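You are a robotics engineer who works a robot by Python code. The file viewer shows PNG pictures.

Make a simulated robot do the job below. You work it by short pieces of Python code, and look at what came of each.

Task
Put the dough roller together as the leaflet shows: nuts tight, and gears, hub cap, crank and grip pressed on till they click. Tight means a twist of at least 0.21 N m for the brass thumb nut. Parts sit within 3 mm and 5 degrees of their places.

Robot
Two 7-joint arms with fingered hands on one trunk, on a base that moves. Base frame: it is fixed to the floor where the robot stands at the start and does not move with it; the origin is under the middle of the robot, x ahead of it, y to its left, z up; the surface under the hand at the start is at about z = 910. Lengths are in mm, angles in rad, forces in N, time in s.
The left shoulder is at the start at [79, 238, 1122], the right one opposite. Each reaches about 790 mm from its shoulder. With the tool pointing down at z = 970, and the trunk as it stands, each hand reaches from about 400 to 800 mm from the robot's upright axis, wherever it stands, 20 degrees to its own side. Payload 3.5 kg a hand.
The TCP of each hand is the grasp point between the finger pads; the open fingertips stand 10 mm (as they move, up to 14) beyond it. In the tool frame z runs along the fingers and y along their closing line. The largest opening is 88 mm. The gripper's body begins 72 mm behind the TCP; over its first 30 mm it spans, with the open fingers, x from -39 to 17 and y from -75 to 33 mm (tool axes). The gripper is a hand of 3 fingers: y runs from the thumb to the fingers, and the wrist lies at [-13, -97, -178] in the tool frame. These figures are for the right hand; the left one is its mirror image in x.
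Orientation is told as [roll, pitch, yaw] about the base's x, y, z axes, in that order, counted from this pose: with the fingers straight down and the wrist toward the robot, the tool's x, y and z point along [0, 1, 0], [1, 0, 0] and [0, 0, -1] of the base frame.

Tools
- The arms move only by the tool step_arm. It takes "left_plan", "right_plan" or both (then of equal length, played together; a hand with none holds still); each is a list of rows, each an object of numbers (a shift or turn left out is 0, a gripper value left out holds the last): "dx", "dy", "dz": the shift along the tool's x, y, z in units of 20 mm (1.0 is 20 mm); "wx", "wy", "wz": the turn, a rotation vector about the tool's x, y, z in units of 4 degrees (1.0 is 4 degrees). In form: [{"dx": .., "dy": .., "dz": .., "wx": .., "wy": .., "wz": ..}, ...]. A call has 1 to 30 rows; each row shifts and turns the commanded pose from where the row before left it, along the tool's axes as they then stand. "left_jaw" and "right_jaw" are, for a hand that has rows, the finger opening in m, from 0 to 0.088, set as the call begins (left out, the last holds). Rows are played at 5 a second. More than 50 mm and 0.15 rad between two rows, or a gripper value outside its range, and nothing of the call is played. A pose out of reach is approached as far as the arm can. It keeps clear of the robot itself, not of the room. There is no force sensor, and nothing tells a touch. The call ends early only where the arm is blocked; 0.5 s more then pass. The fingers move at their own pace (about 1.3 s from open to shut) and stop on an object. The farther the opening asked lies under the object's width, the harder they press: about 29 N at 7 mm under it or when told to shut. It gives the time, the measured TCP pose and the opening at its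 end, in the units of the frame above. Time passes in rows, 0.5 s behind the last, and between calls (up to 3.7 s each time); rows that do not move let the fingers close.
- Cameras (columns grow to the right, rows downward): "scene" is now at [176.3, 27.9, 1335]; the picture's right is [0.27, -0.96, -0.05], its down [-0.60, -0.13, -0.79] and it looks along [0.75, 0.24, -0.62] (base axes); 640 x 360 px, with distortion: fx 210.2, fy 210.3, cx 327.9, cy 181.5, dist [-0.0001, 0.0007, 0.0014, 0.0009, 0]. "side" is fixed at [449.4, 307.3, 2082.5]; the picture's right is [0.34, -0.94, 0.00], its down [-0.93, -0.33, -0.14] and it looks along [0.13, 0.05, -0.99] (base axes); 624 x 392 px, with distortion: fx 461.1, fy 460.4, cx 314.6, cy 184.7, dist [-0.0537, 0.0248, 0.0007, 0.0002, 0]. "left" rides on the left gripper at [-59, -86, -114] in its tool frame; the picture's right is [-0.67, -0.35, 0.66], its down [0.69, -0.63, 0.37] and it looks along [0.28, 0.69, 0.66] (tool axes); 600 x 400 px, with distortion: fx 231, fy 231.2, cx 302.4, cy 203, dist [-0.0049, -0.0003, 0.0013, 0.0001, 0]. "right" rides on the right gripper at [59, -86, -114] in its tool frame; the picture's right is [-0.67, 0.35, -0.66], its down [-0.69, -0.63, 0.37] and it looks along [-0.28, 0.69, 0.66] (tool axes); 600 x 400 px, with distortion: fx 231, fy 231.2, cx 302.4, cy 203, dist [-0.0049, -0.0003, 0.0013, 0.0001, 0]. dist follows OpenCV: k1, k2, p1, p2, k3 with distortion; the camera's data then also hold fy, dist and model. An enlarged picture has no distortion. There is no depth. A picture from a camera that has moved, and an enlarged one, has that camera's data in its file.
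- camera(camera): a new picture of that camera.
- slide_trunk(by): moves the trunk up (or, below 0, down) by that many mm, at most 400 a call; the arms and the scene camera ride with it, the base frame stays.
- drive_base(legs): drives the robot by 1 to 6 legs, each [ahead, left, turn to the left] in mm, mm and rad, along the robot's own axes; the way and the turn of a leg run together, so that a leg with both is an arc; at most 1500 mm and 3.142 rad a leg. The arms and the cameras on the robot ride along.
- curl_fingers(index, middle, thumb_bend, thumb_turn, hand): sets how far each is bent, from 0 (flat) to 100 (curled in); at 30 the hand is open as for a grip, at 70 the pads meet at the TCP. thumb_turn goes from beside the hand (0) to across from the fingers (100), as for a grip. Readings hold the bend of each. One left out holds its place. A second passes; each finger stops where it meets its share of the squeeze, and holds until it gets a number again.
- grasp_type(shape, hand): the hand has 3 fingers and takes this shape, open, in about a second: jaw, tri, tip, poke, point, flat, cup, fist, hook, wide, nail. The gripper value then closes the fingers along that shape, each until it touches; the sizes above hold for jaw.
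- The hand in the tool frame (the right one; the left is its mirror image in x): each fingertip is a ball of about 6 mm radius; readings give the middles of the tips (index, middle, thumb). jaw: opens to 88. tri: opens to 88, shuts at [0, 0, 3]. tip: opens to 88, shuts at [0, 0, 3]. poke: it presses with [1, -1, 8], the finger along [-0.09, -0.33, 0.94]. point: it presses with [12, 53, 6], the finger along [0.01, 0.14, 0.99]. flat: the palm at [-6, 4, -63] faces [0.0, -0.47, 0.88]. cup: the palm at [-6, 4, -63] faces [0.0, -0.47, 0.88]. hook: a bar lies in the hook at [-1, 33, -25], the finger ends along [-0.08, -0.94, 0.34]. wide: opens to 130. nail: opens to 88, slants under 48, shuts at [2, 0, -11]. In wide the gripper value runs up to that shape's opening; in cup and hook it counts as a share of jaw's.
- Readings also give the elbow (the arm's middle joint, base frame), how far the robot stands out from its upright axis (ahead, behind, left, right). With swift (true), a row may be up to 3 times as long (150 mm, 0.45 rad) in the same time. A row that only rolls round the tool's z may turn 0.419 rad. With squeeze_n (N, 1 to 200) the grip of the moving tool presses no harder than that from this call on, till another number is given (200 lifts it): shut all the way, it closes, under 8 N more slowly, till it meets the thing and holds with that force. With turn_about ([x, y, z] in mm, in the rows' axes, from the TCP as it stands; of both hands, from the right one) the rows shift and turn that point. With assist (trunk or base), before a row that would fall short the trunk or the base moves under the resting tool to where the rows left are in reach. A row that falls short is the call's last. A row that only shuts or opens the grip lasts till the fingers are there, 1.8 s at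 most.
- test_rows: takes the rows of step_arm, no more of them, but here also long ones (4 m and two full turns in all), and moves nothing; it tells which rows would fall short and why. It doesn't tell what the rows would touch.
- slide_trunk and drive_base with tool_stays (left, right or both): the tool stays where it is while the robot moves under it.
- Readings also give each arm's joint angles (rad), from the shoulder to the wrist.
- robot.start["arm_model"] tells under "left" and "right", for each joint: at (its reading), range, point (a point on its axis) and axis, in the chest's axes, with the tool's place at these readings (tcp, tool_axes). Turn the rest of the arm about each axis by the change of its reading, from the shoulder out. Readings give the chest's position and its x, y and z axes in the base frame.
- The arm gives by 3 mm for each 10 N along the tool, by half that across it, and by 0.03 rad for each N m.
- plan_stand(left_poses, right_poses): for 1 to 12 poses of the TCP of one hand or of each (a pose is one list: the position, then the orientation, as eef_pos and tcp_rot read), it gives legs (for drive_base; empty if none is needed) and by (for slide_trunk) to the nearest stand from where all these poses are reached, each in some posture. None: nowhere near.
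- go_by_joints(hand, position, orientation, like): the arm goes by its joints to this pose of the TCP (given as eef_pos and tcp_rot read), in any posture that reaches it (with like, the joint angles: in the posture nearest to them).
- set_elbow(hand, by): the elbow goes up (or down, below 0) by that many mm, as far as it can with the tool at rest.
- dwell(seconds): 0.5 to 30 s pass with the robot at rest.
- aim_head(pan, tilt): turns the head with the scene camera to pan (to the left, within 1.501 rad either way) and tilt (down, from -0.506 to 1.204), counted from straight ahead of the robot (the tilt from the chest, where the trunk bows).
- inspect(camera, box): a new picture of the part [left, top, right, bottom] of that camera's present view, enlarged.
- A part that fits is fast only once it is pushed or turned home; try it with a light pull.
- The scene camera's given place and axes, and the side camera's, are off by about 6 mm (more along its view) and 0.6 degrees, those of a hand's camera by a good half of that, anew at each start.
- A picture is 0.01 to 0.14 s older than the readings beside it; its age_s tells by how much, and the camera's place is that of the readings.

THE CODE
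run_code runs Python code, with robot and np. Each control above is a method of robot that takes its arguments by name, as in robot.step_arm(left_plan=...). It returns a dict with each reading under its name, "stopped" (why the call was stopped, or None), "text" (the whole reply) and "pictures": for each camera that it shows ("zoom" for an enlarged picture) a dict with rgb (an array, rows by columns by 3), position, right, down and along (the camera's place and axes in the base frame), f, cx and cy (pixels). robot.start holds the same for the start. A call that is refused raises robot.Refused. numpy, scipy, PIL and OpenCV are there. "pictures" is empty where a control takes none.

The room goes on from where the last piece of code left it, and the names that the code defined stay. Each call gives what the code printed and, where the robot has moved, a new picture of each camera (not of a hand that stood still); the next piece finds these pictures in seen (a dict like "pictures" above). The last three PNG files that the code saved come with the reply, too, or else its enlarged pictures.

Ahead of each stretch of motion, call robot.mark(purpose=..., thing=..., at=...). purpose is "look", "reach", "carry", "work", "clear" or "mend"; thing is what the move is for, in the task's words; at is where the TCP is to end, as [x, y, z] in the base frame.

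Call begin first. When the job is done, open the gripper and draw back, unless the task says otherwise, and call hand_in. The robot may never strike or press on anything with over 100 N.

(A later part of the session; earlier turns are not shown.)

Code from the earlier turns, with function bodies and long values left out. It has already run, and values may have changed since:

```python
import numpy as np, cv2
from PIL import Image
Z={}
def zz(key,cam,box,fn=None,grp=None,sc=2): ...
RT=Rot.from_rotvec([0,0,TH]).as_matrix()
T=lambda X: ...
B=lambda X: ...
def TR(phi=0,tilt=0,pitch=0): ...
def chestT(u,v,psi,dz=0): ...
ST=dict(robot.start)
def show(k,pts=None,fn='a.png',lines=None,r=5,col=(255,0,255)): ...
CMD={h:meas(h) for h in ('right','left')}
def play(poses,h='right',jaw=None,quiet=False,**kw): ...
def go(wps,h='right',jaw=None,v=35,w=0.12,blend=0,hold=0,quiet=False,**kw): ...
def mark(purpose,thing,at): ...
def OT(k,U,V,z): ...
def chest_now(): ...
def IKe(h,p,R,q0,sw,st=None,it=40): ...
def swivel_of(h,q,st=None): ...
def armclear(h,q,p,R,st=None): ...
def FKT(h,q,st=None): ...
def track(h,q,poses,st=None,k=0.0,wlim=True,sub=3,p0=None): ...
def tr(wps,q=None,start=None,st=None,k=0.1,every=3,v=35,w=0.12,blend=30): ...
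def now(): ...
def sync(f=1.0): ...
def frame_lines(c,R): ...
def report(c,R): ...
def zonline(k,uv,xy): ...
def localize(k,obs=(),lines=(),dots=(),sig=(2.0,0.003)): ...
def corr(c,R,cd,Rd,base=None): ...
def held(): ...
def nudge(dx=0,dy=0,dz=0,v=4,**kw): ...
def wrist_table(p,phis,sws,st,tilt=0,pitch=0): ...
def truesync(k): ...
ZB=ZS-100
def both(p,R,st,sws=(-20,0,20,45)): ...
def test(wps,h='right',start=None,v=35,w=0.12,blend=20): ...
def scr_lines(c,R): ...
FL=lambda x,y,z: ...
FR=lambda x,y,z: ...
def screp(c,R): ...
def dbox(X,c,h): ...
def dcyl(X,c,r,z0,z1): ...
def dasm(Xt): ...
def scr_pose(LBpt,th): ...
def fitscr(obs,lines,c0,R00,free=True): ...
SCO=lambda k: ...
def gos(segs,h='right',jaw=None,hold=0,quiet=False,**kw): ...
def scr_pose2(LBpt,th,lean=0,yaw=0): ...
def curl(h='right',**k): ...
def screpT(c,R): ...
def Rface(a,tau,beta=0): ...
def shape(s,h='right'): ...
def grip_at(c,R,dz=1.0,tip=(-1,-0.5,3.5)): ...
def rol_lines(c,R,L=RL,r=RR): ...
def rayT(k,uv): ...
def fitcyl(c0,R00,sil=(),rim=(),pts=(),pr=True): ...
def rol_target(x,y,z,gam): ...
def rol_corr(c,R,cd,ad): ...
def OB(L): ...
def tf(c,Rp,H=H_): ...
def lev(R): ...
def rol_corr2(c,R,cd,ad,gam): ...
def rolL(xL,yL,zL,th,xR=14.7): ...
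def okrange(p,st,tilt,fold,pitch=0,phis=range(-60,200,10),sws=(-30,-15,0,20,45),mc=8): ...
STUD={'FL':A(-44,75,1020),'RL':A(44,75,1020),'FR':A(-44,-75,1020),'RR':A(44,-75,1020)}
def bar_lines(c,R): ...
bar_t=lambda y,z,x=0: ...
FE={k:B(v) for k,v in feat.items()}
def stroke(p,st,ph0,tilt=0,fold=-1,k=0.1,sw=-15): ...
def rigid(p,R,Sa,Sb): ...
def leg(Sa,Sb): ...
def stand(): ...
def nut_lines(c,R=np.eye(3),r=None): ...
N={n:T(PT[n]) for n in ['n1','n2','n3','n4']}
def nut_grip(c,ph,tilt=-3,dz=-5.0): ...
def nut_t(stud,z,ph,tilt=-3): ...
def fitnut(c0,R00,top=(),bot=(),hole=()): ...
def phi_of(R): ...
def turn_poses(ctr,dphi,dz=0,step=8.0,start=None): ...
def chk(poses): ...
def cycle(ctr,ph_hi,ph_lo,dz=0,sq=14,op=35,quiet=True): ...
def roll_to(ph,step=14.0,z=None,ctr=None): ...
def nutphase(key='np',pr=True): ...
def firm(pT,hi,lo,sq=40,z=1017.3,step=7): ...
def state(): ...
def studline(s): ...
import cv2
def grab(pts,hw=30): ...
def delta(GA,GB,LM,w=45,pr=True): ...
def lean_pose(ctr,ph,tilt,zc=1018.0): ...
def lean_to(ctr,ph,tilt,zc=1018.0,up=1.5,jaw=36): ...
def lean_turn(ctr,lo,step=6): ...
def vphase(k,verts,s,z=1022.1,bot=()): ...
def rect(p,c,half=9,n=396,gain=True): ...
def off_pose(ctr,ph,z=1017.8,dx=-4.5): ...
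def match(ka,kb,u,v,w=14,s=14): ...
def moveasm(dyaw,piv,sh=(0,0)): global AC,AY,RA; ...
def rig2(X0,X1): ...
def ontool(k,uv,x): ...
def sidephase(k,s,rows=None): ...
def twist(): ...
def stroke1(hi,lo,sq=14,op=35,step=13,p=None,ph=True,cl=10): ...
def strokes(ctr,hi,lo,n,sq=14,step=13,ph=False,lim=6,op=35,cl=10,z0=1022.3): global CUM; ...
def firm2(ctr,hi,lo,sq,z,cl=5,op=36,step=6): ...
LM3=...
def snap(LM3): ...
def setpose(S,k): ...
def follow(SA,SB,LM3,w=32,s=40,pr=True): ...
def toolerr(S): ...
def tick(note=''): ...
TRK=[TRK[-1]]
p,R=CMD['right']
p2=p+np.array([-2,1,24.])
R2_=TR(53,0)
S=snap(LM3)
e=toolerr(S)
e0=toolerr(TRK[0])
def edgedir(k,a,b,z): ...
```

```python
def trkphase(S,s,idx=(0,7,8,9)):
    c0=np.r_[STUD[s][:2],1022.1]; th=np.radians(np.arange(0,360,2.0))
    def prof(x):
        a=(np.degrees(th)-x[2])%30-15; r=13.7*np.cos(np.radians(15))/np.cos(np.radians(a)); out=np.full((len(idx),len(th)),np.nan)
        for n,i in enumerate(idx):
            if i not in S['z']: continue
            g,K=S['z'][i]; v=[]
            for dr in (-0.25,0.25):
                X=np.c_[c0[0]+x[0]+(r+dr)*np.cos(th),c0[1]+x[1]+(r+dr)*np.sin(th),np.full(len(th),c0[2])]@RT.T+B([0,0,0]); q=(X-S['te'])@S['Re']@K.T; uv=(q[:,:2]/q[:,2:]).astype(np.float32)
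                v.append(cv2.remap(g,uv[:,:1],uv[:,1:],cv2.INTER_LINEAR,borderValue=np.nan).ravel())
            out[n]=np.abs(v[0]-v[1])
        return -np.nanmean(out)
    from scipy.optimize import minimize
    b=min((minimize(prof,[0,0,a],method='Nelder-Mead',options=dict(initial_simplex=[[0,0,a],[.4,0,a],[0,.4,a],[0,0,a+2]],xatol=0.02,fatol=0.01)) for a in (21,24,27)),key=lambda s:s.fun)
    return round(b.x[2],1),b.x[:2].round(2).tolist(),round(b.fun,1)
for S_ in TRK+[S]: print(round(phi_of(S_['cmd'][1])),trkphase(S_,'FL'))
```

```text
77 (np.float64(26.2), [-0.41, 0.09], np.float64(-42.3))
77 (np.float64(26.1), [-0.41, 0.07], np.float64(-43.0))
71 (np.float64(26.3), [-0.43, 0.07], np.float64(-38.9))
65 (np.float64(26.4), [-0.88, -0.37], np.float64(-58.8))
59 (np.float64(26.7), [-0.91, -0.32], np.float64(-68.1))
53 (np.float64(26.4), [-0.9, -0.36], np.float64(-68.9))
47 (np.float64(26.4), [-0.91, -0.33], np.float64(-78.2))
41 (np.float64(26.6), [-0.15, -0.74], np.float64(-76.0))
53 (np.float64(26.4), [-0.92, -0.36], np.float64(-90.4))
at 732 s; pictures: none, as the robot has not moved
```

```python
print([k for k in Z if Z[k]['cam']=='side'][-6:])
zz('s3','side',[255,90,295,120]); show('s3',FE,'a.png')
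# earlier side picture (t=593) was overwritten; use the one before the third nut was put on (s1) and the first (d1)
for k in ('d1','s1','s'):
    print(k)
    im=Image.fromarray(Z[k]['rgb']).crop((40,100,200,260)).resize((640,640),Image.LANCZOS); im.save(k+'.png')
Image.fromarray(np.hstack([np.array(Image.open(k+'.png').resize((420,420))) for k in ('d1','s1','s')])).save('b.png')
for i,nm in enumerate(['sFL','Lfi','Lfi bottom','pin','sRL','table corner','slot','nut v1','nut v2','nut v3','Lri','tray']):
    out=[]
    for a,b in ((1,2),(2,3),(3,4),(4,5),(5,6)):
        SA,SB=TRK[a],TRK[b]
        if i not in SA['z'] or i not in SB['z']: out.append('-'); continue
        (ga,Ka),(gb,Kb)=SA['z'][i],SB['z'][i]; Xb=B(LM3[i]); n=np.array([0,0,1.]); d=n@(Xb-SA['te']); w=32; s=40
        H=Kb@SB['Re'].T@(np.eye(3)+np.outer(SA['te']-SB['te'],n)/d)@SA['Re']@np.linalg.inv(Ka); wa=cv2.warpPerspective(ga,H,(600,396))
        c=Kb@SB['Re'].T@(Xb-SB['te']); xi,yi=np.round(c[:2]/c[2]).astype(int)
        try:
            m=cv2.matchTemplate(gb[yi-w-s:yi+w+s+1,xi-w-s:xi+w+s+1],wa[yi-w:yi+w+1,xi-w:xi+w+1],cv2.TM_CCOEFF_NORMED); j,i2=np.unravel_index(m.argmax(),m.shape); out.append((int(i2-s),int(j-s),round(float(m.max()),2)))
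        except Exception as ex: out.append('x')
    print(nm,out)
```

```text
['d1', 'd2', 's2', 'l3', 's', 's0']
d1
s1
s
sFL [(0, 1, 0.98), (1, 0, 0.97), (0, 0, 0.97), (1, 1, 0.92), (1, 0, 0.97)]
Lfi [(-1, -2, 0.98), (-14, -8, 0.73), (-36, -20, 0.73), (-1, -2, 0.9), (-1, -2, 0.81)]
Lfi bottom [(0, 0, 0.99), (0, -2, 0.99), (0, -1, 0.99), (0, 0, 0.99), (0, -1, 0.99)]
pin [(0, 1, 0.97), (0, 0, 0.97), (0, 0, 0.98), (0, 0, 0.97), (1, 0, 0.96)]
sRL [(0, -1, 0.93), (0, 0, 0.91), (0, 0, 0.97), (0, 0, 0.97), (0, -1, 0.97)]
table corner [(0, 0, 0.98), (0, 0, 0.99), (0, 0, 0.99), (0, 0, 0.99), (0, 1, 0.98)]
slot [(24, -15, 0.92), (7, 2, 0.87), (1, 0, 0.83), (0, 0, 0.91), (0, 0, 0.97)]
nut v1 [(0, 0, 0.99), (0, 0, 0.98), (0, 0, 0.97), (0, 0, 0.95), (0, 0, 0.92)]
nut v2 [(0, 0, 0.99), (0, -1, 0.86), (0, 0, 0.92), (0, 0, 0.96), (1, 1, 0.96)]
nut v3 [(0, 0, 0.98), (-1, -1, 0.97), (-1, -1, 0.98), (-1, -1, 0.93), (-13, 3, 0.81)]
Lri [(1, 12, 0.88), (-2, 12, 0.88), (0, 12, 0.76), (-10, 8, 0.71), (-7, 11, 0.95)]
tray [(-1, 1, 1.0), (-1, 0, 1.0), (0, 0, 1.0), (-2, 2, 0.99), (0, 1, 0.97)]
at 732 s; pictures: s1.png, s.png, b.png
```

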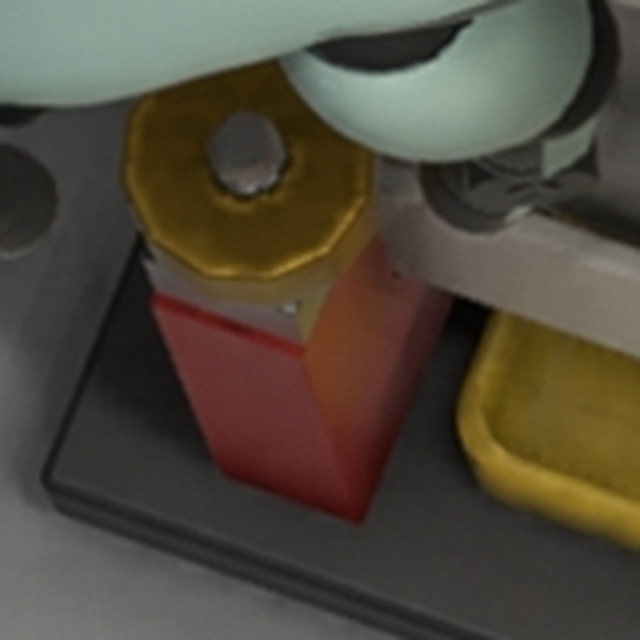

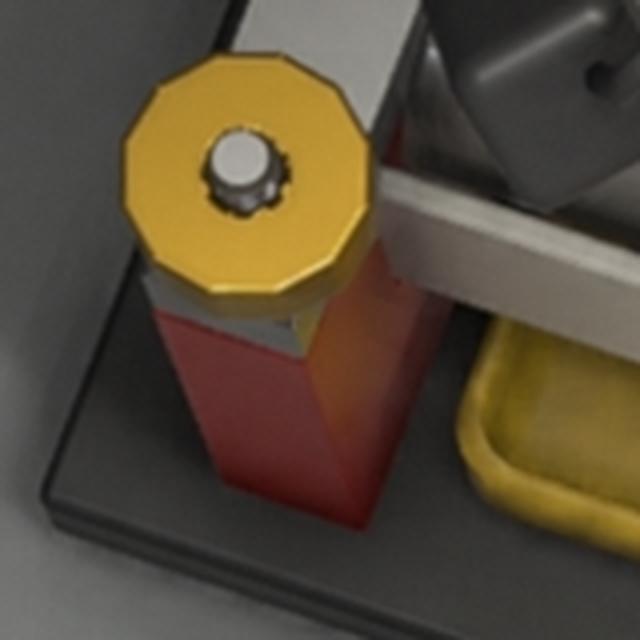

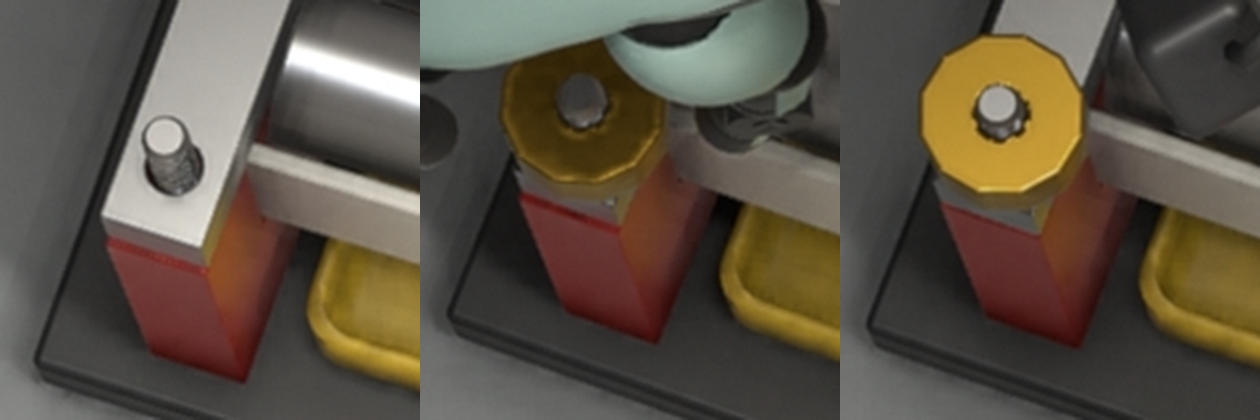

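```python
ctr=STUD['FL'][:2]+np.array([-1.3,1.8]); pw=np.r_[ctr,1017.6]; Rw=TR(112,0)
wps=[(np.array([828,431,1046.]),TR(82,0)),(pw+[0,0,22],Rw),(pw,Rw)]
test(wps); tr(wps,every=2,v=20,blend=8)
mark('reach','brass nut (front left)',pw)
go(wps,v=18,w=0.13,blend=6,jaw=39,hold=2,squeeze_n=40); state()
zz('h','right',[20,0,440,400]); show('h',FE,'a.png')
```

```text
11 rows: every row is in reach | hand clr 17
    k 0.0 e0.00 st0.13 c17 [1.6, 1.4, -1.3, 1.0, 2.8, -1.6, -0.7]
    k 0.1 e0.00 st0.12 c17 [1.4, 1.4, -1.0, 1.0, 2.7, -1.7, -0.6]
    k 0.3 e0.00 st0.13 c17 [1.2, 1.3, -0.6, 1.0, 2.5, -1.9, -0.5]
   0 [ 863.  427. 1041.] [1.7, 1.49, -1.52, 1.12, 2.24, -1.11, 0.14] e 0.0 sw 13 elb [ 612.  141. 1207.] clr 17
   2 [ 845.  429. 1044.] [1.6, 1.49, -1.36, 1.11, 2.37, -1.22, -0.09] e 0.0 sw 8 elb [ 614.  138. 1197.] clr 37
   4 [ 827.  431. 1046.] [1.53, 1.46, -1.23, 1.07, 2.49, -1.37, -0.28] e 0.0 sw 4 elb [ 617.  142. 1188.] clr 45
   6 [ 807.  433. 1043.] [1.46, 1.43, -1.11, 1.04, 2.59, -1.53, -0.43] e 0.0 sw 0 elb [ 619.  148. 1177.] clr 43
   8 [ 787.  436. 1040.] [1.42, 1.38, -1.01, 1.01, 2.68, -1.72, -0.54] e 0.0 sw -4 elb [ 622.  159. 1167.] clr 41
   10 [ 784.  436. 1018.] [1.34, 1.36, -0.93, 1.03, 2.65, -1.71, -0.58] e 0.0 sw -5 elb [ 623.  158. 1152.] clr 41
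   maxerr 0.0 maxstep 0.12 minclr 17
t=735.3 right cmd [ 783.5  436.2 1017.6] err [ 2.3 -1.6  1.8] [0.19, -0.24, -0.38] eeferr [0.2 0.2 0.8] w 38.0 elb [ 620.  152. 1167.] q [1.4, 1.4, -1.07, 1.05, 2.7, -1.65, -0.63] 
38.0 [[5.2, 24.6, 3.5], [-8.8, 25.0, 4.0], [0.1, -26.2, 2.6]] tw 0.1 err tool [-1.5 -2.3 -1.8] [ 0.2 -0.2 -0.4] -0.47
   nut: world phase 26.1 tool phase 4.5 in tool [-0.9  1.6 -2.6] med res 1.4
at 735 s; pictures: scene, right, side, a.png
```

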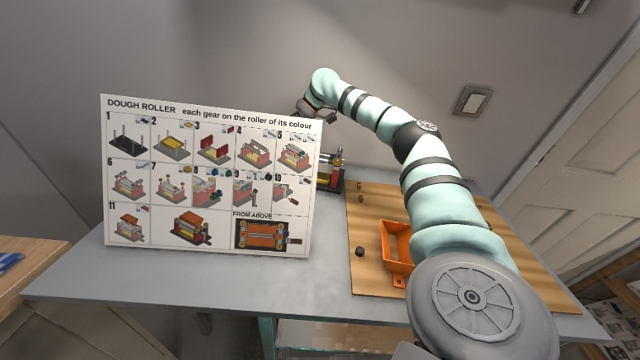

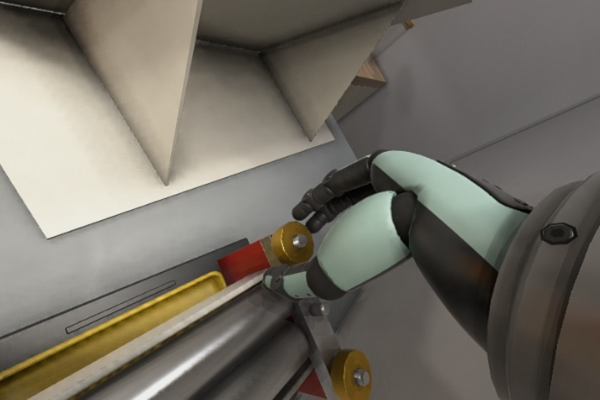

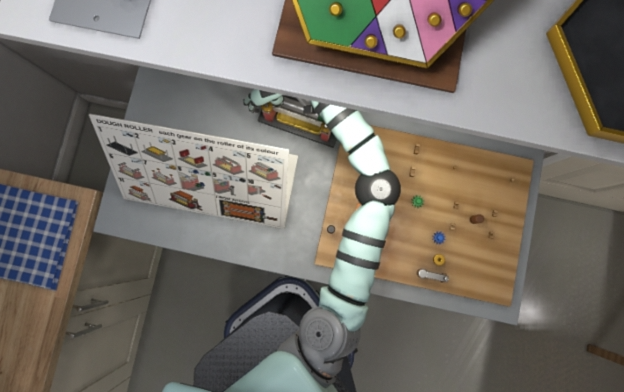

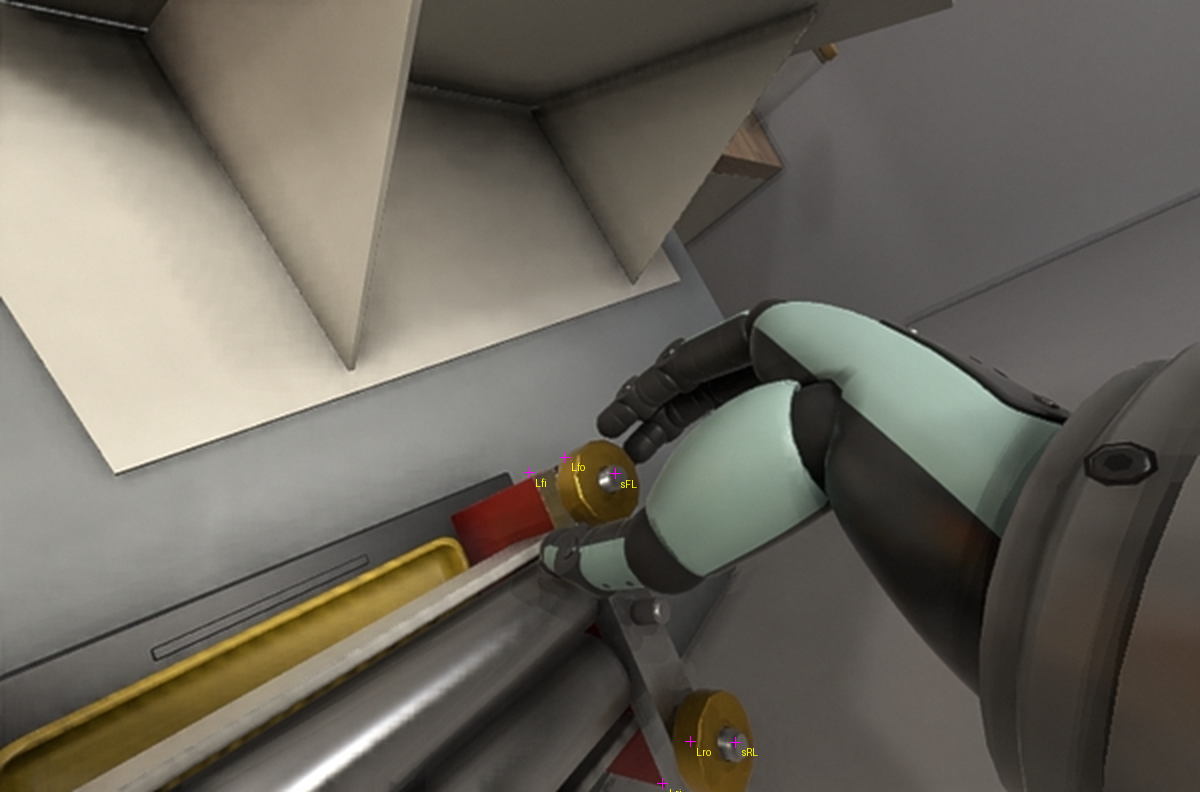

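```python
localize('h',[('h',(614,480),T(FE['sFL'])),('h',(738,747),T(FE['sRL'])),('h',(452,518),T(FE['Lfi'])-[0,0,70])])
LM3=[T(FE['sFL']),T(FE['sRL'])]+[OT('h',u,v,z) for u,v,z in [(116,473,912),(679,280,912),(351,369,912),(635,282,912),(507,474,ZB),(452,518,ZB),(365,558,ZB),(152,653,ZB),(445,540,942)]]
def tight(p,hi,steps,jaw=9,lim=0.8):
    global TRK
    play([(p,TR(hi,0))]*3,jaw=jaw,squeeze_n=40,quiet=True); tick('grip'); y0=toolerr(TRK[0])[1][2]
    for a in steps:
        play([(p,TR(a,0))],quiet=True); tick(); t_=np.array(ST['right_fingertips'])
        if t_[0,0]>10.5 or t_[2,1]>-12: print('stop: fingers'); break
        if toolerr(TRK[-1])[1][2]-y0>lim: print('stop: torque'); break
TRK=[snap(LM3)]; setpose(TRK[0],'h'); print(len(TRK[0]['z']))
p=CMD['right'][0]-[0,0,1.0]
mark('work','brass nut (front left)',p)
tight(p,112,(106,100,94,88,82))
```

```text
loc [-1.8 -0.2  1.4] [-0.09, 0.14, 0.02] res [ 3. -0. -1. -0. -3. -0.]
11
grip phi 112 shift(tool) [-0.3, -1.1, 0.5] dyaw -0.05 tilt [-0.0, 0.01] n,sd,rms 11 0.03 0.1 [[6.1, 16.6, 3.4], [-8.6, 15.8, 1.9], [1.1, -15.5, 2.1]]
   nut: world phase 26.1 tool phase 4.6 in tool [-0.7  2.7 -3.9] med res 1.7
 phi 106 shift(tool) [0.6, -1.3, 0.6] dyaw 0.16 tilt [-0.17, 0.24] n,sd,rms 11 0.03 0.6 [[5.4, 16.5, 3.1], [-9.5, 16.2, 1.4], [-1.1, -16.3, 2.2]]
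   nut: world phase 27.1 tool phase 11.4 in tool [-1.7  2.8 -3.9] med res 1.9
 phi 100 shift(tool) [0.9, -1.3, 0.5] dyaw 0.23 tilt [-0.38, 0.62] n,sd,rms 11 0.03 0.6 [[5.4, 16.5, 3.1], [-9.5, 16.2, 1.4], [-3.2, -15.9, 1.0]]
   nut: world phase 26.6 tool phase 16.8 in tool [-2.3  3.  -3.5] med res 1.4
 phi 94 shift(tool) [0.8, -1.1, 0.6] dyaw 0.27 tilt [-0.24, 0.6] n,sd,rms 10 0.03 0.7 [[5.8, 14.3, 3.3], [-9.8, 15.6, 2.2], [-4.3, -15.9, 1.3]]
   nut: world phase 25.4 tool phase 21.6 in tool [-2.6  2.5 -3.7] med res 1.1
 phi 88 shift(tool) [0.7, -1.2, 0.5] dyaw 0.53 tilt [-0.06, 0.69] n,sd,rms 10 0.04 0.9 [[5.8, 14.3, 3.3], [-9.8, 15.6, 2.2], [-4.5, -15.5, 1.3]]
   nut: world phase 22.5 tool phase 24.4 in tool [-2.6  2.4 -3.7] med res 1.3
 phi 82 shift(tool) [0.3, -1.2, 0.5] dyaw 0.53 tilt [-0.25, 0.61] n,sd,rms 10 0.04 0.9 [[5.8, 14.3, 3.3], [-9.8, 15.6, 2.2], [-2.8, -15.9, 1.8]]
   nut: world phase 16.8 tool phase 24.6 in tool [-2.5  2.4 -3.6] med res 1.2
at 740 s; pictures: scene, right, side, 1639_zoom.png, 1640_zoom.png, 1641_zoom.png
```

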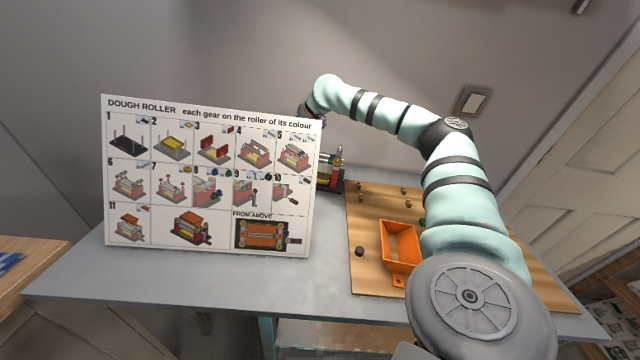

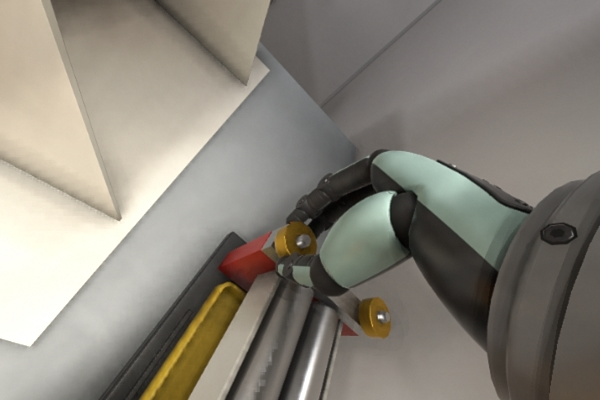

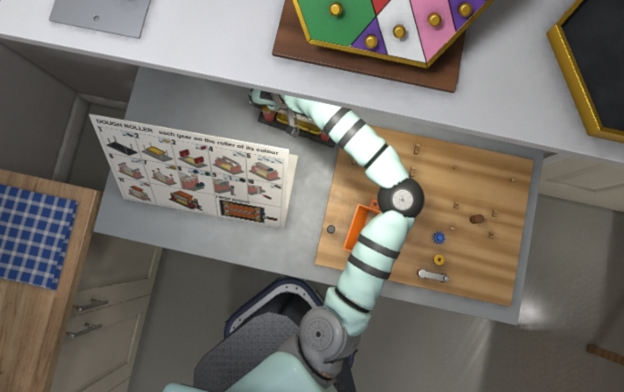

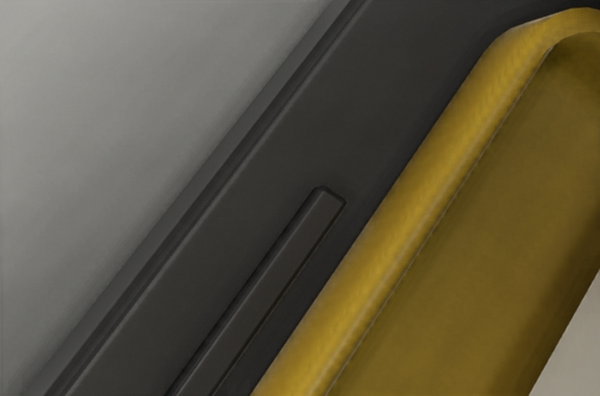

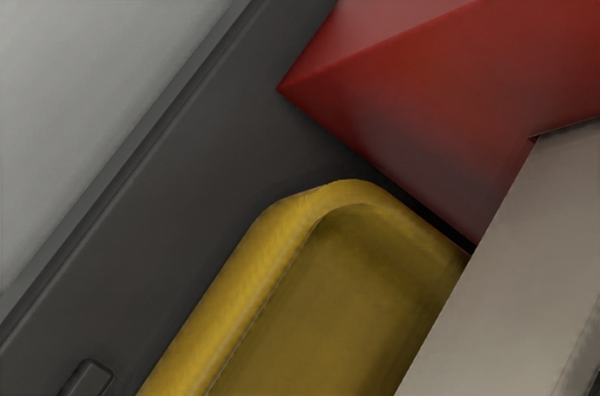

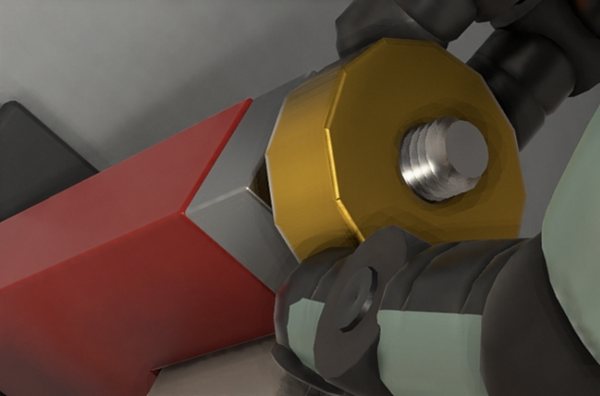

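```python
for a in (77,72,67):
    play([(p,TR(a,0))],quiet=True); tick(); t_=np.array(ST['right_fingertips'])
    if t_[0,0]>10.5 or t_[2,1]>-13 or t_[2,0]>-1.5: print('stop: fingers'); break
    if toolerr(TRK[-1])[1][2]-toolerr(TRK[0])[1][2]>0.85: print('stop: torque'); break
```

```text
phi 77 shift(tool) [0.4, -1.4, 0.4] dyaw 0.85 tilt [-0.23, 0.46] n,sd,rms 9 0.03 0.6 [[5.8, 14.3, 3.3], [-8.7, 17.2, 2.9], [-2.8, -15.9, 1.8]]
   nut: world phase 13.8 tool phase 26.4 in tool [-2.5  2.5 -3.6] med res 1.3
 phi 72 shift(tool) [3.2, 5.3, 0.3] dyaw 0.17 tilt [0.15, 0.52] n,sd,rms 8 0.05 1.2 [[4.8, 9.3, 0.7], [-9.1, 13.2, 2.0], [13.4, 10.7, -10.9]]
   nut: world phase 7.5 tool phase 25.7 in tool [-14.5  -5.2 -12.4] med res 137.3
stop: fingers
at 741 s; pictures: scene, right, left, side, 1665_zoom.png, 1666_zoom.png, 1667_zoom.png
```

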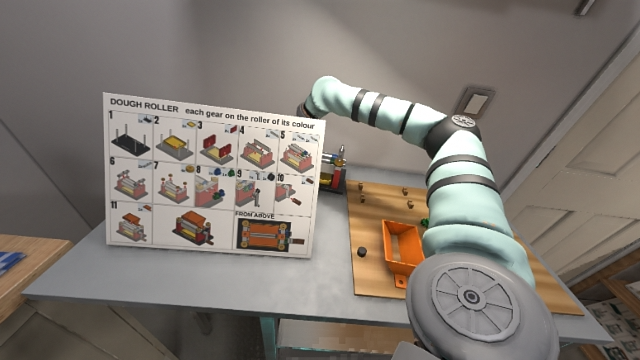

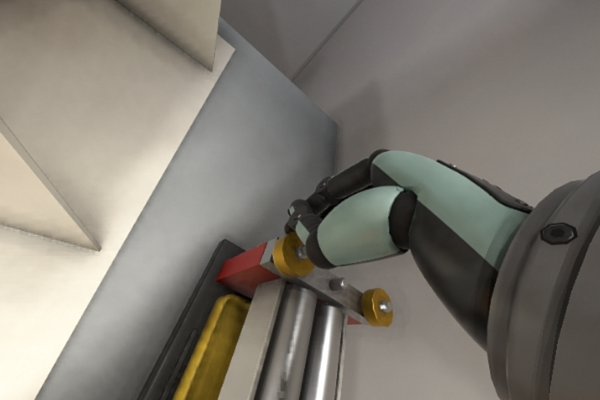

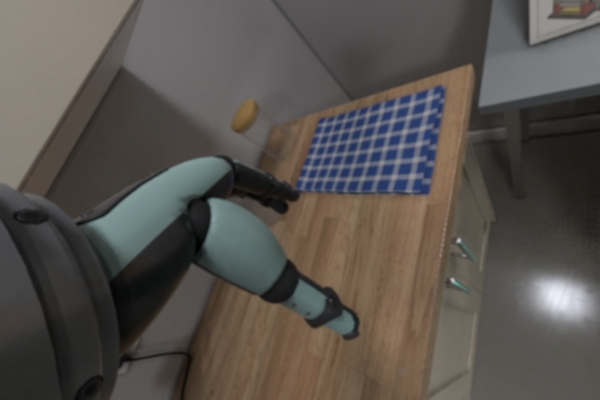

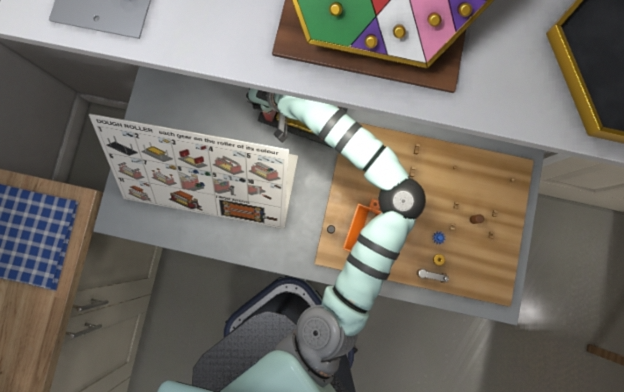

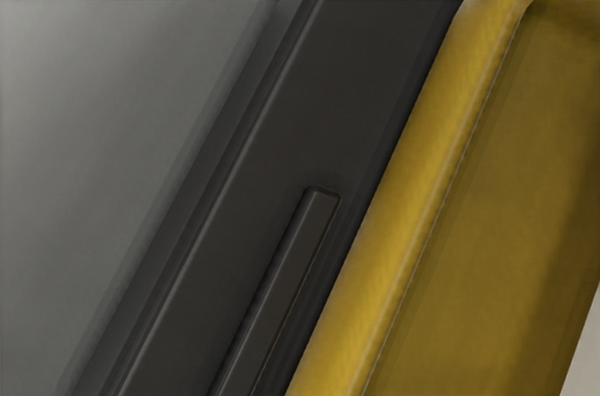

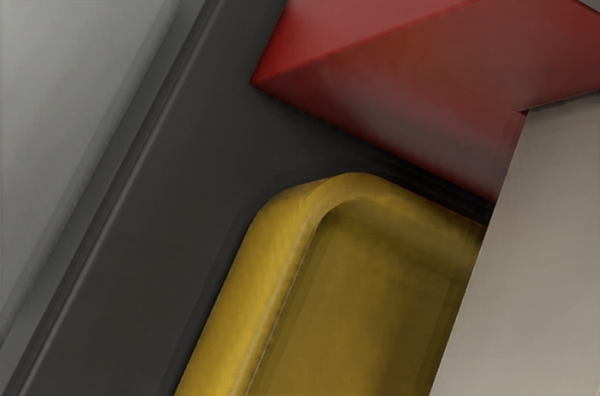

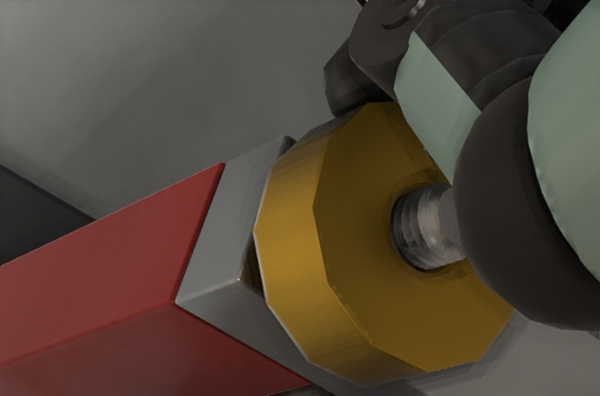

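```python
p,R=CMD['right']; p2=p+np.array([0,1,24.]); R2_=TR(77,0)
mark('clear','brass nut (front left)',p2)
play([(p+np.array([-1,5,5.]),R),(p+np.array([-1,5,15.]),TR(75,0)),(p2,R2_)],squeeze_n=5,quiet=True)
play([CMD['right']]*3,jaw=38)
S=snap(LM3); print(follow(TRK[-2],S,LM3,s=60)); e=toolerr(S); e0=toolerr(TRK[0]); print('free: shift',(S['cmd'][1].T@(e[0]-e0[0])).round(1),'dyaw',round(e[1][2]-e0[1][2],2))
zz('g2','right',[240,220,315,270]); show('g2',FE,'b.png')
zz('s','side',[250,80,360,150]); show('s',FE,'c.png')
for ph in (70,90,105):
    pn,Rn=nut_grip(N['n4'],ph)
    wps=[(np.array([778,400,1056.]),TR(80,-1)),(np.array([735,240,1056.]),TR((80+ph)/2,-2)),(np.array([560,0,1020.]),TR(ph,-3)),(pn+[0,0,32],Rn),(pn,Rn)]
    print(ph); test(wps); tr(wps,v=28,every=5)
```

```text
t=743.7 right cmd [ 783.5  437.2 1040.6] err [ 1.1 -0.3  2.7] [0.36, -0.3, -0.7] eeferr [-0.5 -1.3  4.6] w 35.3 elb [ 606.  103. 1191.] q [1.42, 1.59, -1.12, 1.42, 2.28, -1.21, 0.01] 
(9, np.float64(0.03710752920042924), np.float64(1.7881478492213214))
free: shift [-1.8 -0.4 -1.8] dyaw -0.36
70
19 rows: every row is in reach | hand clr 20
    k 0.0 e0.77 st0.63 c20 [1.1, 2.6, -2.1, 2.0, 2.8, -0.8, -1.4]
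    k 0.1 e0.72 st0.58 c20 [1.1, 2.6, -2.1, 2.0, 2.9, -0.8, -1.4]
    k 0.3 e0.71 st0.49 c20 [1.0, 2.6, -2.0, 2.0, 2.8, -0.8, -1.4]
   0 [ 782.  425. 1046.] [1.4, 1.6, -1.09, 1.42, 2.31, -1.24, -0.02] e 0.0 sw 4 elb [ 606.   96. 1191.] clr 20
   5 [ 750.  294. 1056.] [1.2, 2.06, -1.09, 1.72, 2.56, -1.09, -0.29] e 0.0 sw 17 elb [ 532.   -5. 1242.] clr 87
   10 [ 688.  176. 1046.] [1.41, 2.48, -1.46, 1.98, 2.69, -1.05, -0.54] e 0.0 sw 20 elb [ 426.  -72. 1258.] clr 142
   15 [ 608.   66. 1030.] [1.79, 2.57, -1.68, 1.92, 2.64, -1.59, -0.3] e 0.37 sw 5 elb [ 410.  -98. 1201.] clr 161
   20 [534. -32. 986.] [1.63, 2.57, -1.86, 1.73, 2.81, -1.75, -0.49] e 0.7 sw 20 elb [ 404.  -95. 1219.] clr 166
   23 [516. -54. 931.] [1.04, 2.57, -2.08, 2.01, 2.86, -0.82, -1.44] e 0.53 sw 60 elb [ 400.  -60. 1294.] clr 84
   maxerr 0.713 maxstep 0.52 minclr 20
90
19 rows: every row is in reach | hand clr 20
    k 0.0 e0.62 st0.69 c20 [1.2, 2.6, -2.1, 1.9, 2.9, -1.1, -1.6]
    k 0.1 e0.62 st0.68 c20 [1.2, 2.6, -2.1, 1.9, 2.9, -1.1, -1.6]
    k 0.3 e0.56 st0.51 c20 [1.1, 2.6, -2.1, 2.0, 2.9, -1.0, -1.7]
   0 [ 782.  425. 1046.] [1.4, 1.6, -1.09, 1.42, 2.31, -1.24, -0.02] e 0.0 sw 4 elb [ 606.   96. 1191.] clr 20
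   5 [ 750.  294. 1056.] [1.19, 2.03, -1.08, 1.67, 2.66, -1.16, -0.42] e 0.0 sw 17 elb [ 538.   -1. 1238.] clr 88
   10 [ 688.  176. 1046.] [1.49, 2.42, -1.51, 1.89, 2.81, -1.23, -0.71] e 0.0 sw 17 elb [ 443.  -70. 1246.] clr 139
   15 [ 608.   66. 1030.] [1.58, 2.57, -1.64, 1.91, 2.81, -1.52, -0.75] e 0.29 sw 16 elb [ 403.  -91. 1233.] clr 170
   20 [534. -33. 986.] [1.59, 2.57, -1.89, 1.76, 2.86, -1.8, -0.82] e 0.6 sw 23 elb [ 403.  -94. 1224.] clr 166
   23 [516. -54. 931.] [1.1, 2.57, -2.08, 1.96, 2.86, -1.07, -1.64] e 0.47 sw 57 elb [ 399.  -65. 1287.] clr 89
   maxerr 0.598 maxstep 0.62 minclr 20
105
19 rows: right hand would fall short: row 13, 14, 15 (row 13: joint 5 at its end (1 is at the shoulder); short by 8.0 mm and 0.0 rad; another posture of the arm reaches the last pose; with assist the robot looks for a place from which the rows are in reach) | hand clr 20
    k 0.0 e0.51 st0.26 c20 [1.1, 2.6, -2.1, 1.9, 2.9, -1.2, -1.8]
    k 0.1 e0.51 st0.27 c20 [1.1, 2.6, -2.1, 2.0, 2.9, -1.2, -1.8]
    k 0.3 e0.51 st0.29 c20 [1.1, 2.6, -2.1, 2.0, 2.9, -1.2, -1.8]
   0 [ 782.  425. 1046.] [1.4, 1.6, -1.09, 1.42, 2.31, -1.24, -0.02] e 0.0 sw 4 elb [ 606.   96. 1191.] clr 20
   5 [ 750.  294. 1056.] [1.18, 2.01, -1.07, 1.63, 2.72, -1.22, -0.51] e 0.0 sw 16 elb [ 542.    3. 1235.] clr 88
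   10 [ 688.  176. 1046.] [1.69, 2.37, -1.62, 1.82, 2.83, -1.43, -0.74] e 0.0 sw 11 elb [ 459.  -71. 1222.] clr 136
   15 [ 608.   66. 1030.] [1.67, 2.57, -1.69, 1.88, 2.86, -1.68, -0.88] e 0.23 sw 12 elb [ 406.  -95. 1217.] clr 166
   20 [534. -33. 986.] [1.39, 2.57, -1.95, 1.84, 2.86, -1.61, -1.37] e 0.51 sw 36 elb [ 399.  -85. 1251.] clr 132
   23 [516. -55. 931.] [1.1, 2.57, -2.06, 1.95, 2.86, -1.2, -1.81] e 0.42 sw 56 elb [ 399.  -65. 1287.] clr 93
   maxerr 0.509 maxstep 0.42 minclr 20
at 744 s; pictures: scene, right, left, side, b.png, c.png
```

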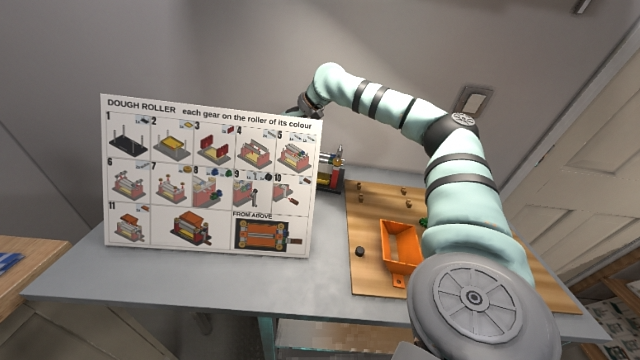

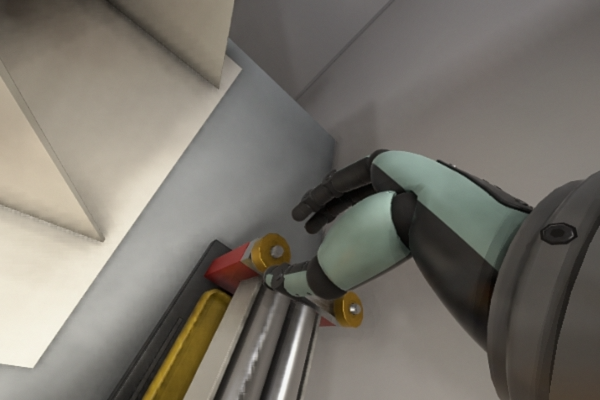

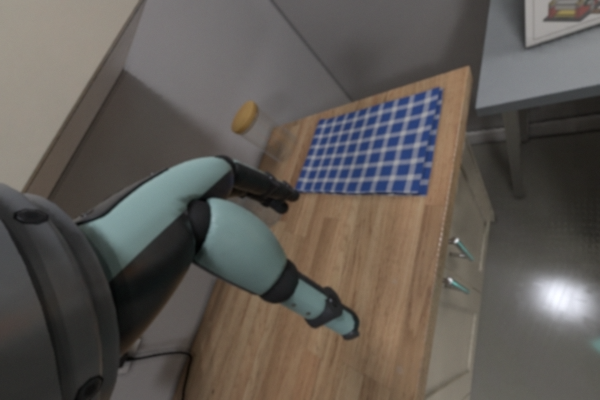

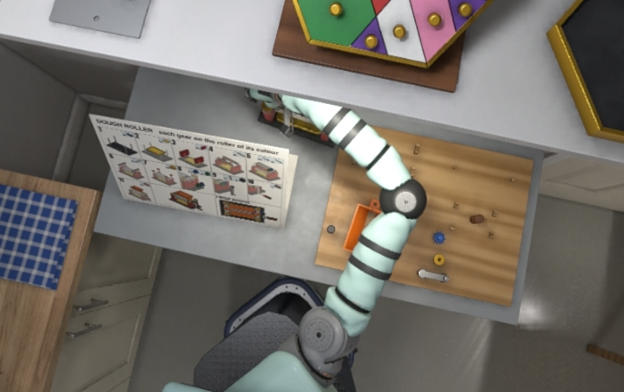

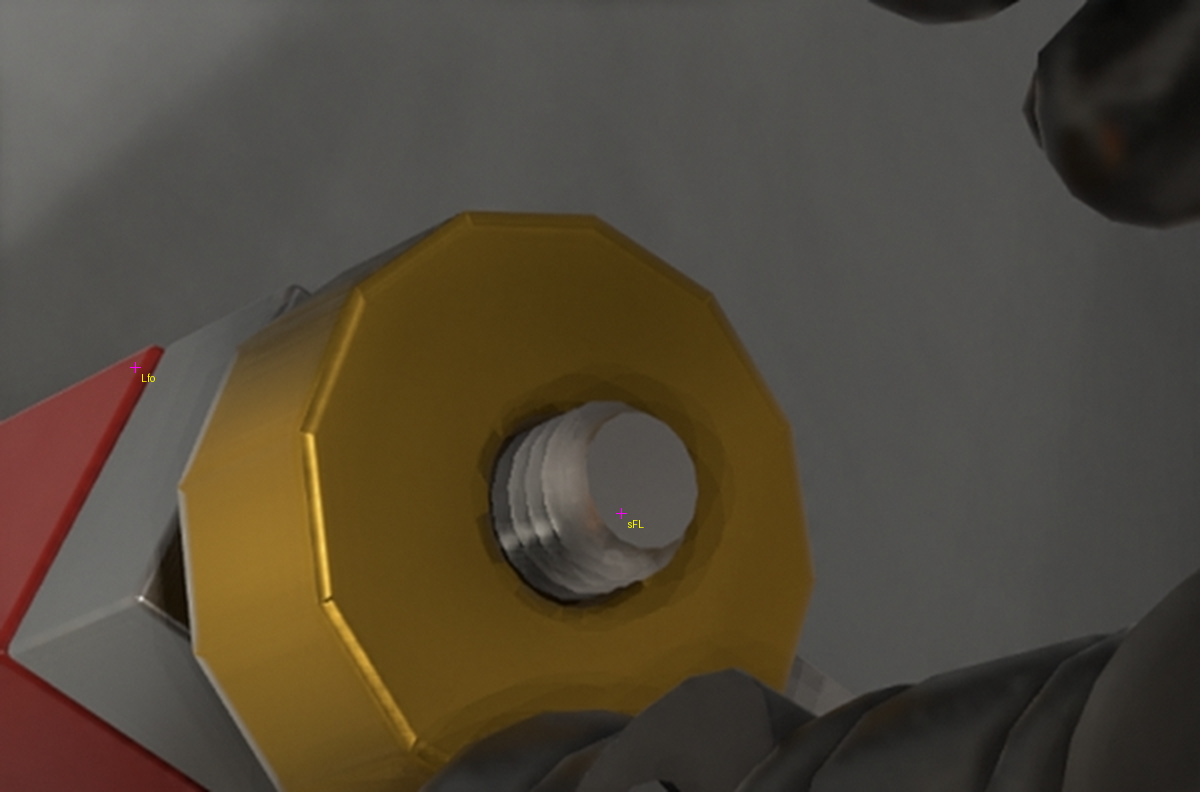

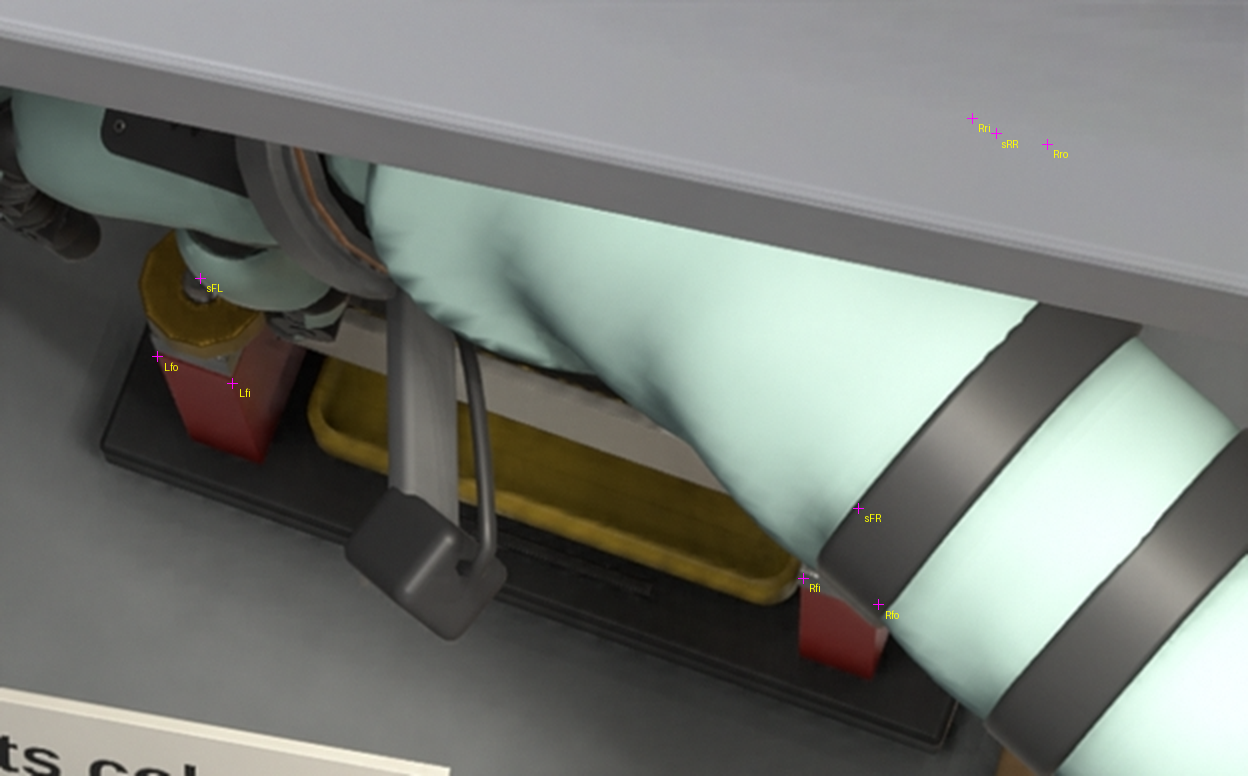

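```python
vphase('g2',[(467,212),(358,290),(308,432),(325,599),(414,745),(595,216),(712,294),(791,428),(815,580)],'FL',bot=[(238,350),(179,490),(195,652)])
q0=np.array(ST['right_joint angles']); print(swivel_of('right',q0))
Sa=stand(); Sb=np.array([128,246,10.])
for sw in (-12,-20,-28):
    q,e=IKe('right',*CMD['right'],q0,sw); print(sw,q.round(2),e,FKT('right',q)[2][3].round(0))
    tr([(np.array([778,400,1056.]),TR(76,0)),(np.array([700,235,1056.]),TR(70,0))],q=q,v=28,every=3)
```

```text
g2 phase 11.6 c [-0.   1.4  1.3] rms 1.7
4.580221030223081
-12 [ 1.1  1.4 -0.6  1.4  2.1 -1.5  0.1] 8.955144632283209e-06 [ 616.  113. 1141.]
   0 [ 782.  424. 1046.] [1.06, 1.48, -0.56, 1.41, 2.16, -1.45, 0.14] e 0.0 sw -11 elb [ 613.  101. 1145.] clr 19
   3 [ 754.  348. 1056.] [0.67, 1.85, -0.4, 1.64, 2.37, -1.2, 0.01] e 0.0 sw 8 elb [ 568.   23. 1206.] clr 51
   6 [ 718.  273. 1056.] [0.8, 2.28, -0.88, 1.87, 2.75, -0.87, -0.42] e 0.0 sw 32 elb [ 488.   -9. 1293.] clr 79
   8 [ 700.  235. 1056.] [1.03, 2.38, -1.12, 1.96, 2.76, -0.89, -0.46] e 0.0 sw 30 elb [ 457.  -33. 1293.] clr 95
   maxerr 0.0 maxstep 0.22 minclr 18
-20 [ 1.   1.4 -0.4  1.4  2.1 -1.6  0.2] 0.0014956753430429895 [ 618.  120. 1119.]
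   0 [ 782.  424. 1046.] [0.98, 1.4, -0.38, 1.41, 2.1, -1.57, 0.2] e 0.0 sw -19 elb [ 615.  108. 1123.] clr 19
   3 [ 754.  348. 1056.] [0.47, 1.73, -0.07, 1.63, 2.28, -1.35, 0.12] e 0.0 sw -2 elb [ 576.   23. 1172.] clr 51
   6 [ 718.  273. 1056.] [-0.18, 1.5, 0.76, 1.82, 2.23, -1.62, 0.29] e 0.0 sw -18 elb [ 542.  -33. 1115.] clr 79
   8 [ 700.  235. 1056.] [-0.28, 1.38, 0.95, 1.9, 2.27, -1.77, 0.36] e 0.0 sw -25 elb [ 522.  -53. 1089.] clr 89
   maxerr 0.0 maxstep 0.47 minclr 18
-28 [ 1.   1.3 -0.2  1.4  2.  -1.7  0.2] 7.91566336073776e-05 [ 619.  131. 1098.]
   0 [ 782.  424. 1046.] [0.93, 1.32, -0.23, 1.4, 2.04, -1.69, 0.25] e 0.0 sw -27 elb [ 617.  118. 1102.] clr 19
   3 [ 754.  348. 1056.] [0.47, 1.57, 0.08, 1.63, 2.19, -1.55, 0.24] e 0.0 sw -15 elb [ 586.   32. 1131.] clr 51
   6 [ 718.  273. 1056.] [-0.1, 1.46, 0.73, 1.82, 2.23, -1.69, 0.33] e 0.0 sw -22 elb [ 546.  -28. 1103.] clr 79
   8 [ 700.  235. 1056.] [-0.23, 1.36, 0.93, 1.9, 2.27, -1.81, 0.38] e 0.0 sw -28 elb [ 525.  -49. 1081.] clr 81
   maxerr 0.0 maxstep 0.27 minclr 18
at 744 s; pictures: none, as the robot has not moved
```

```python
stB=chestT(*Sb); print(chest_now()[0],chestT(*Sa)[0])
q,e=IKe('right',*CMD['right'],q0,-24)
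pc_,Rc_=np.array([720,265,1056.]),TR(72,0)
q1=tr([(np.array([778,400,1056.]),TR(76,0)),(pc_,Rc_)],q=q,v=28,every=0)
pb,Rb=rigid(pc_,Rc_,Sa,Sb); print(pb,phi_of(Rb))
for ph in (30,50,70,90):
    pn,Rn=nut_grip(N['n4'],ph); print('n4 phi',ph)
    q2=tr([(pn+[0,0,32],Rn),(pn,Rn)],q=q1,start=(pb,Rb),st=stB,every=0,v=28)
    pf,Rf=nut_t(STUD['RR'],1046,80)
    q3=tr([(pn+[0,0,45],Rn),(np.array([760,170,1056.]),TR((ph+80)/2,-3)),(pf,Rf)],q=q2,start=(pn,Rn),st=stB,every=0,v=28)
    p_=np.r_[STUD['RR'][:2],1019]; out=[]; qq=q3
    for a in list(range(80,101,5))+list(range(90,-91,-10)):
        Q,E=track('right',qq,[(p_,TR(a,0))],st=stB,k=0.1); qq=Q[-1]; out.append(f"{a}:{round(armclear('right',qq,p_,TR(a,0),stB))}"+('!' if E[0]>0.01 else ''))
    print('   ',' '.join(out),qq.round(2))
```

```text
[ 103.5  291.1 1125. ] [ 103.1  291.8 1121. ]
   7 [ 720.  265. 1056.] [-0.15, 1.47, 0.77, 1.81, 2.25, -1.69, 0.29] e 0.0 sw -21 elb [ 542.  -32. 1105.] clr 85
   maxerr 0.0 maxstep 0.32 minclr 18
[ 609.5 -164.1 1056. ] 32.34799516399617
n4 phi 30
   8 [516. -53. 931.] [-0.34, 1.15, 0.63, 2.49, 1.7, -1.51, 0.65] e 0.0 sw -20 elb [ 216. -269. 1022.] clr 87
   maxerr 0.0 maxstep 0.11 minclr 87
   19 [ 853.  273. 1043.] [1.8, 0.39, -0.64, 0.22, 1.97, -1.61, -0.58] e 0.08 sw -35 elb [ 543.  100. 1175.] clr 31
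   maxerr 0.081 maxstep 0.5 minclr 31
    80:25! 85:16! 90:8! 95:-1! 100:-9! 90:8! 80:25! 70:30! 60:29 50:28 40:24 30:21 20:20 10:19 0:20 -10:22 -20:25 -30:29 -40:33! -50:33! -60:31! -70:26! -80:7! -90:-11! [ 1.9  0.2 -1.6  0.4  2.1 -2.2  2.9]
n4 phi 50
   8 [516. -54. 931.] [-0.28, 1.12, 0.63, 2.37, 1.97, -1.56, 0.21] e 0.0 sw -24 elb [ 224. -265. 1009.] clr 72
   maxerr 0.0 maxstep 0.09 minclr 72
   19 [ 853.  273. 1043.] [1.77, 0.48, -0.91, 0.41, 2.18, -1.54, -0.52] e 0.09 sw -20 elb [ 549.   74. 1166.] clr 31
   maxerr 0.093 maxstep 0.31 minclr 31
    80:25! 85:16! 90:8! 95:-1! 100:-9! 90:8! 80:25! 70:30! 60:29 50:28 40:24 30:21 20:20 10:19 0:20 -10:22 -20:25 -30:29 -40:33! -50:33! -60:31! -70:26! -80:7! -90:-11! [ 1.9  0.2 -1.6  0.4  2.1 -2.2  2.9]
n4 phi 70
   8 [516. -54. 931.] [-0.2, 1.16, 0.58, 2.24, 2.23, -1.66, -0.14] e 0.0 sw -23 elb [ 244. -266. 1012.] clr 64
   maxerr 0.0 maxstep 0.08 minclr 64
   19 [ 853.  273. 1043.] [1.79, 0.45, -0.88, 0.34, 2.17, -1.56, -0.54] e 0.09 sw -22 elb [ 547.   84. 1169.] clr 31
   maxerr 0.086 maxstep 0.28 minclr 31
    80:25! 85:16! 90:8! 95:-1! 100:-9! 90:8! 80:25! 70:30! 60:29 50:28 40:24 30:21 20:20 10:19 0:20 -10:22 -20:25 -30:29 -40:33! -50:33! -60:31! -70:26! -80:7! -90:-11! [ 1.9  0.2 -1.6  0.4  2.1 -2.2  2.9]
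n4 phi 90
   10 [516. -54. 931.] [-0.12, 1.25, 0.47, 2.12, 2.46, -1.78, -0.44] e 0.0 sw -20 elb [ 270. -269. 1030.] clr 65
   maxerr 0.0 maxstep 0.08 minclr 65
   19 [ 853.  273. 1043.] [1.8, 0.41, -0.77, 0.26, 2.08, -1.59, -0.57] e 0.08 sw -28 elb [ 544.   95. 1173.] clr 31
   maxerr 0.082 maxstep 0.29 minclr 31
    80:25! 85:16! 90:8! 95:-1! 100:-9! 90:8! 80:25! 70:30! 60:29 50:28 40:24 30:21 20:20 10:19 0:20 -10:22 -20:25 -30:29 -40:33! -50:33! -60:31! -70:26! -80:7! -90:-11! [ 1.9  0.2 -1.6  0.4  2.1 -2.2  2.9]
at 744 s; pictures: none, as the robot has not moved
```

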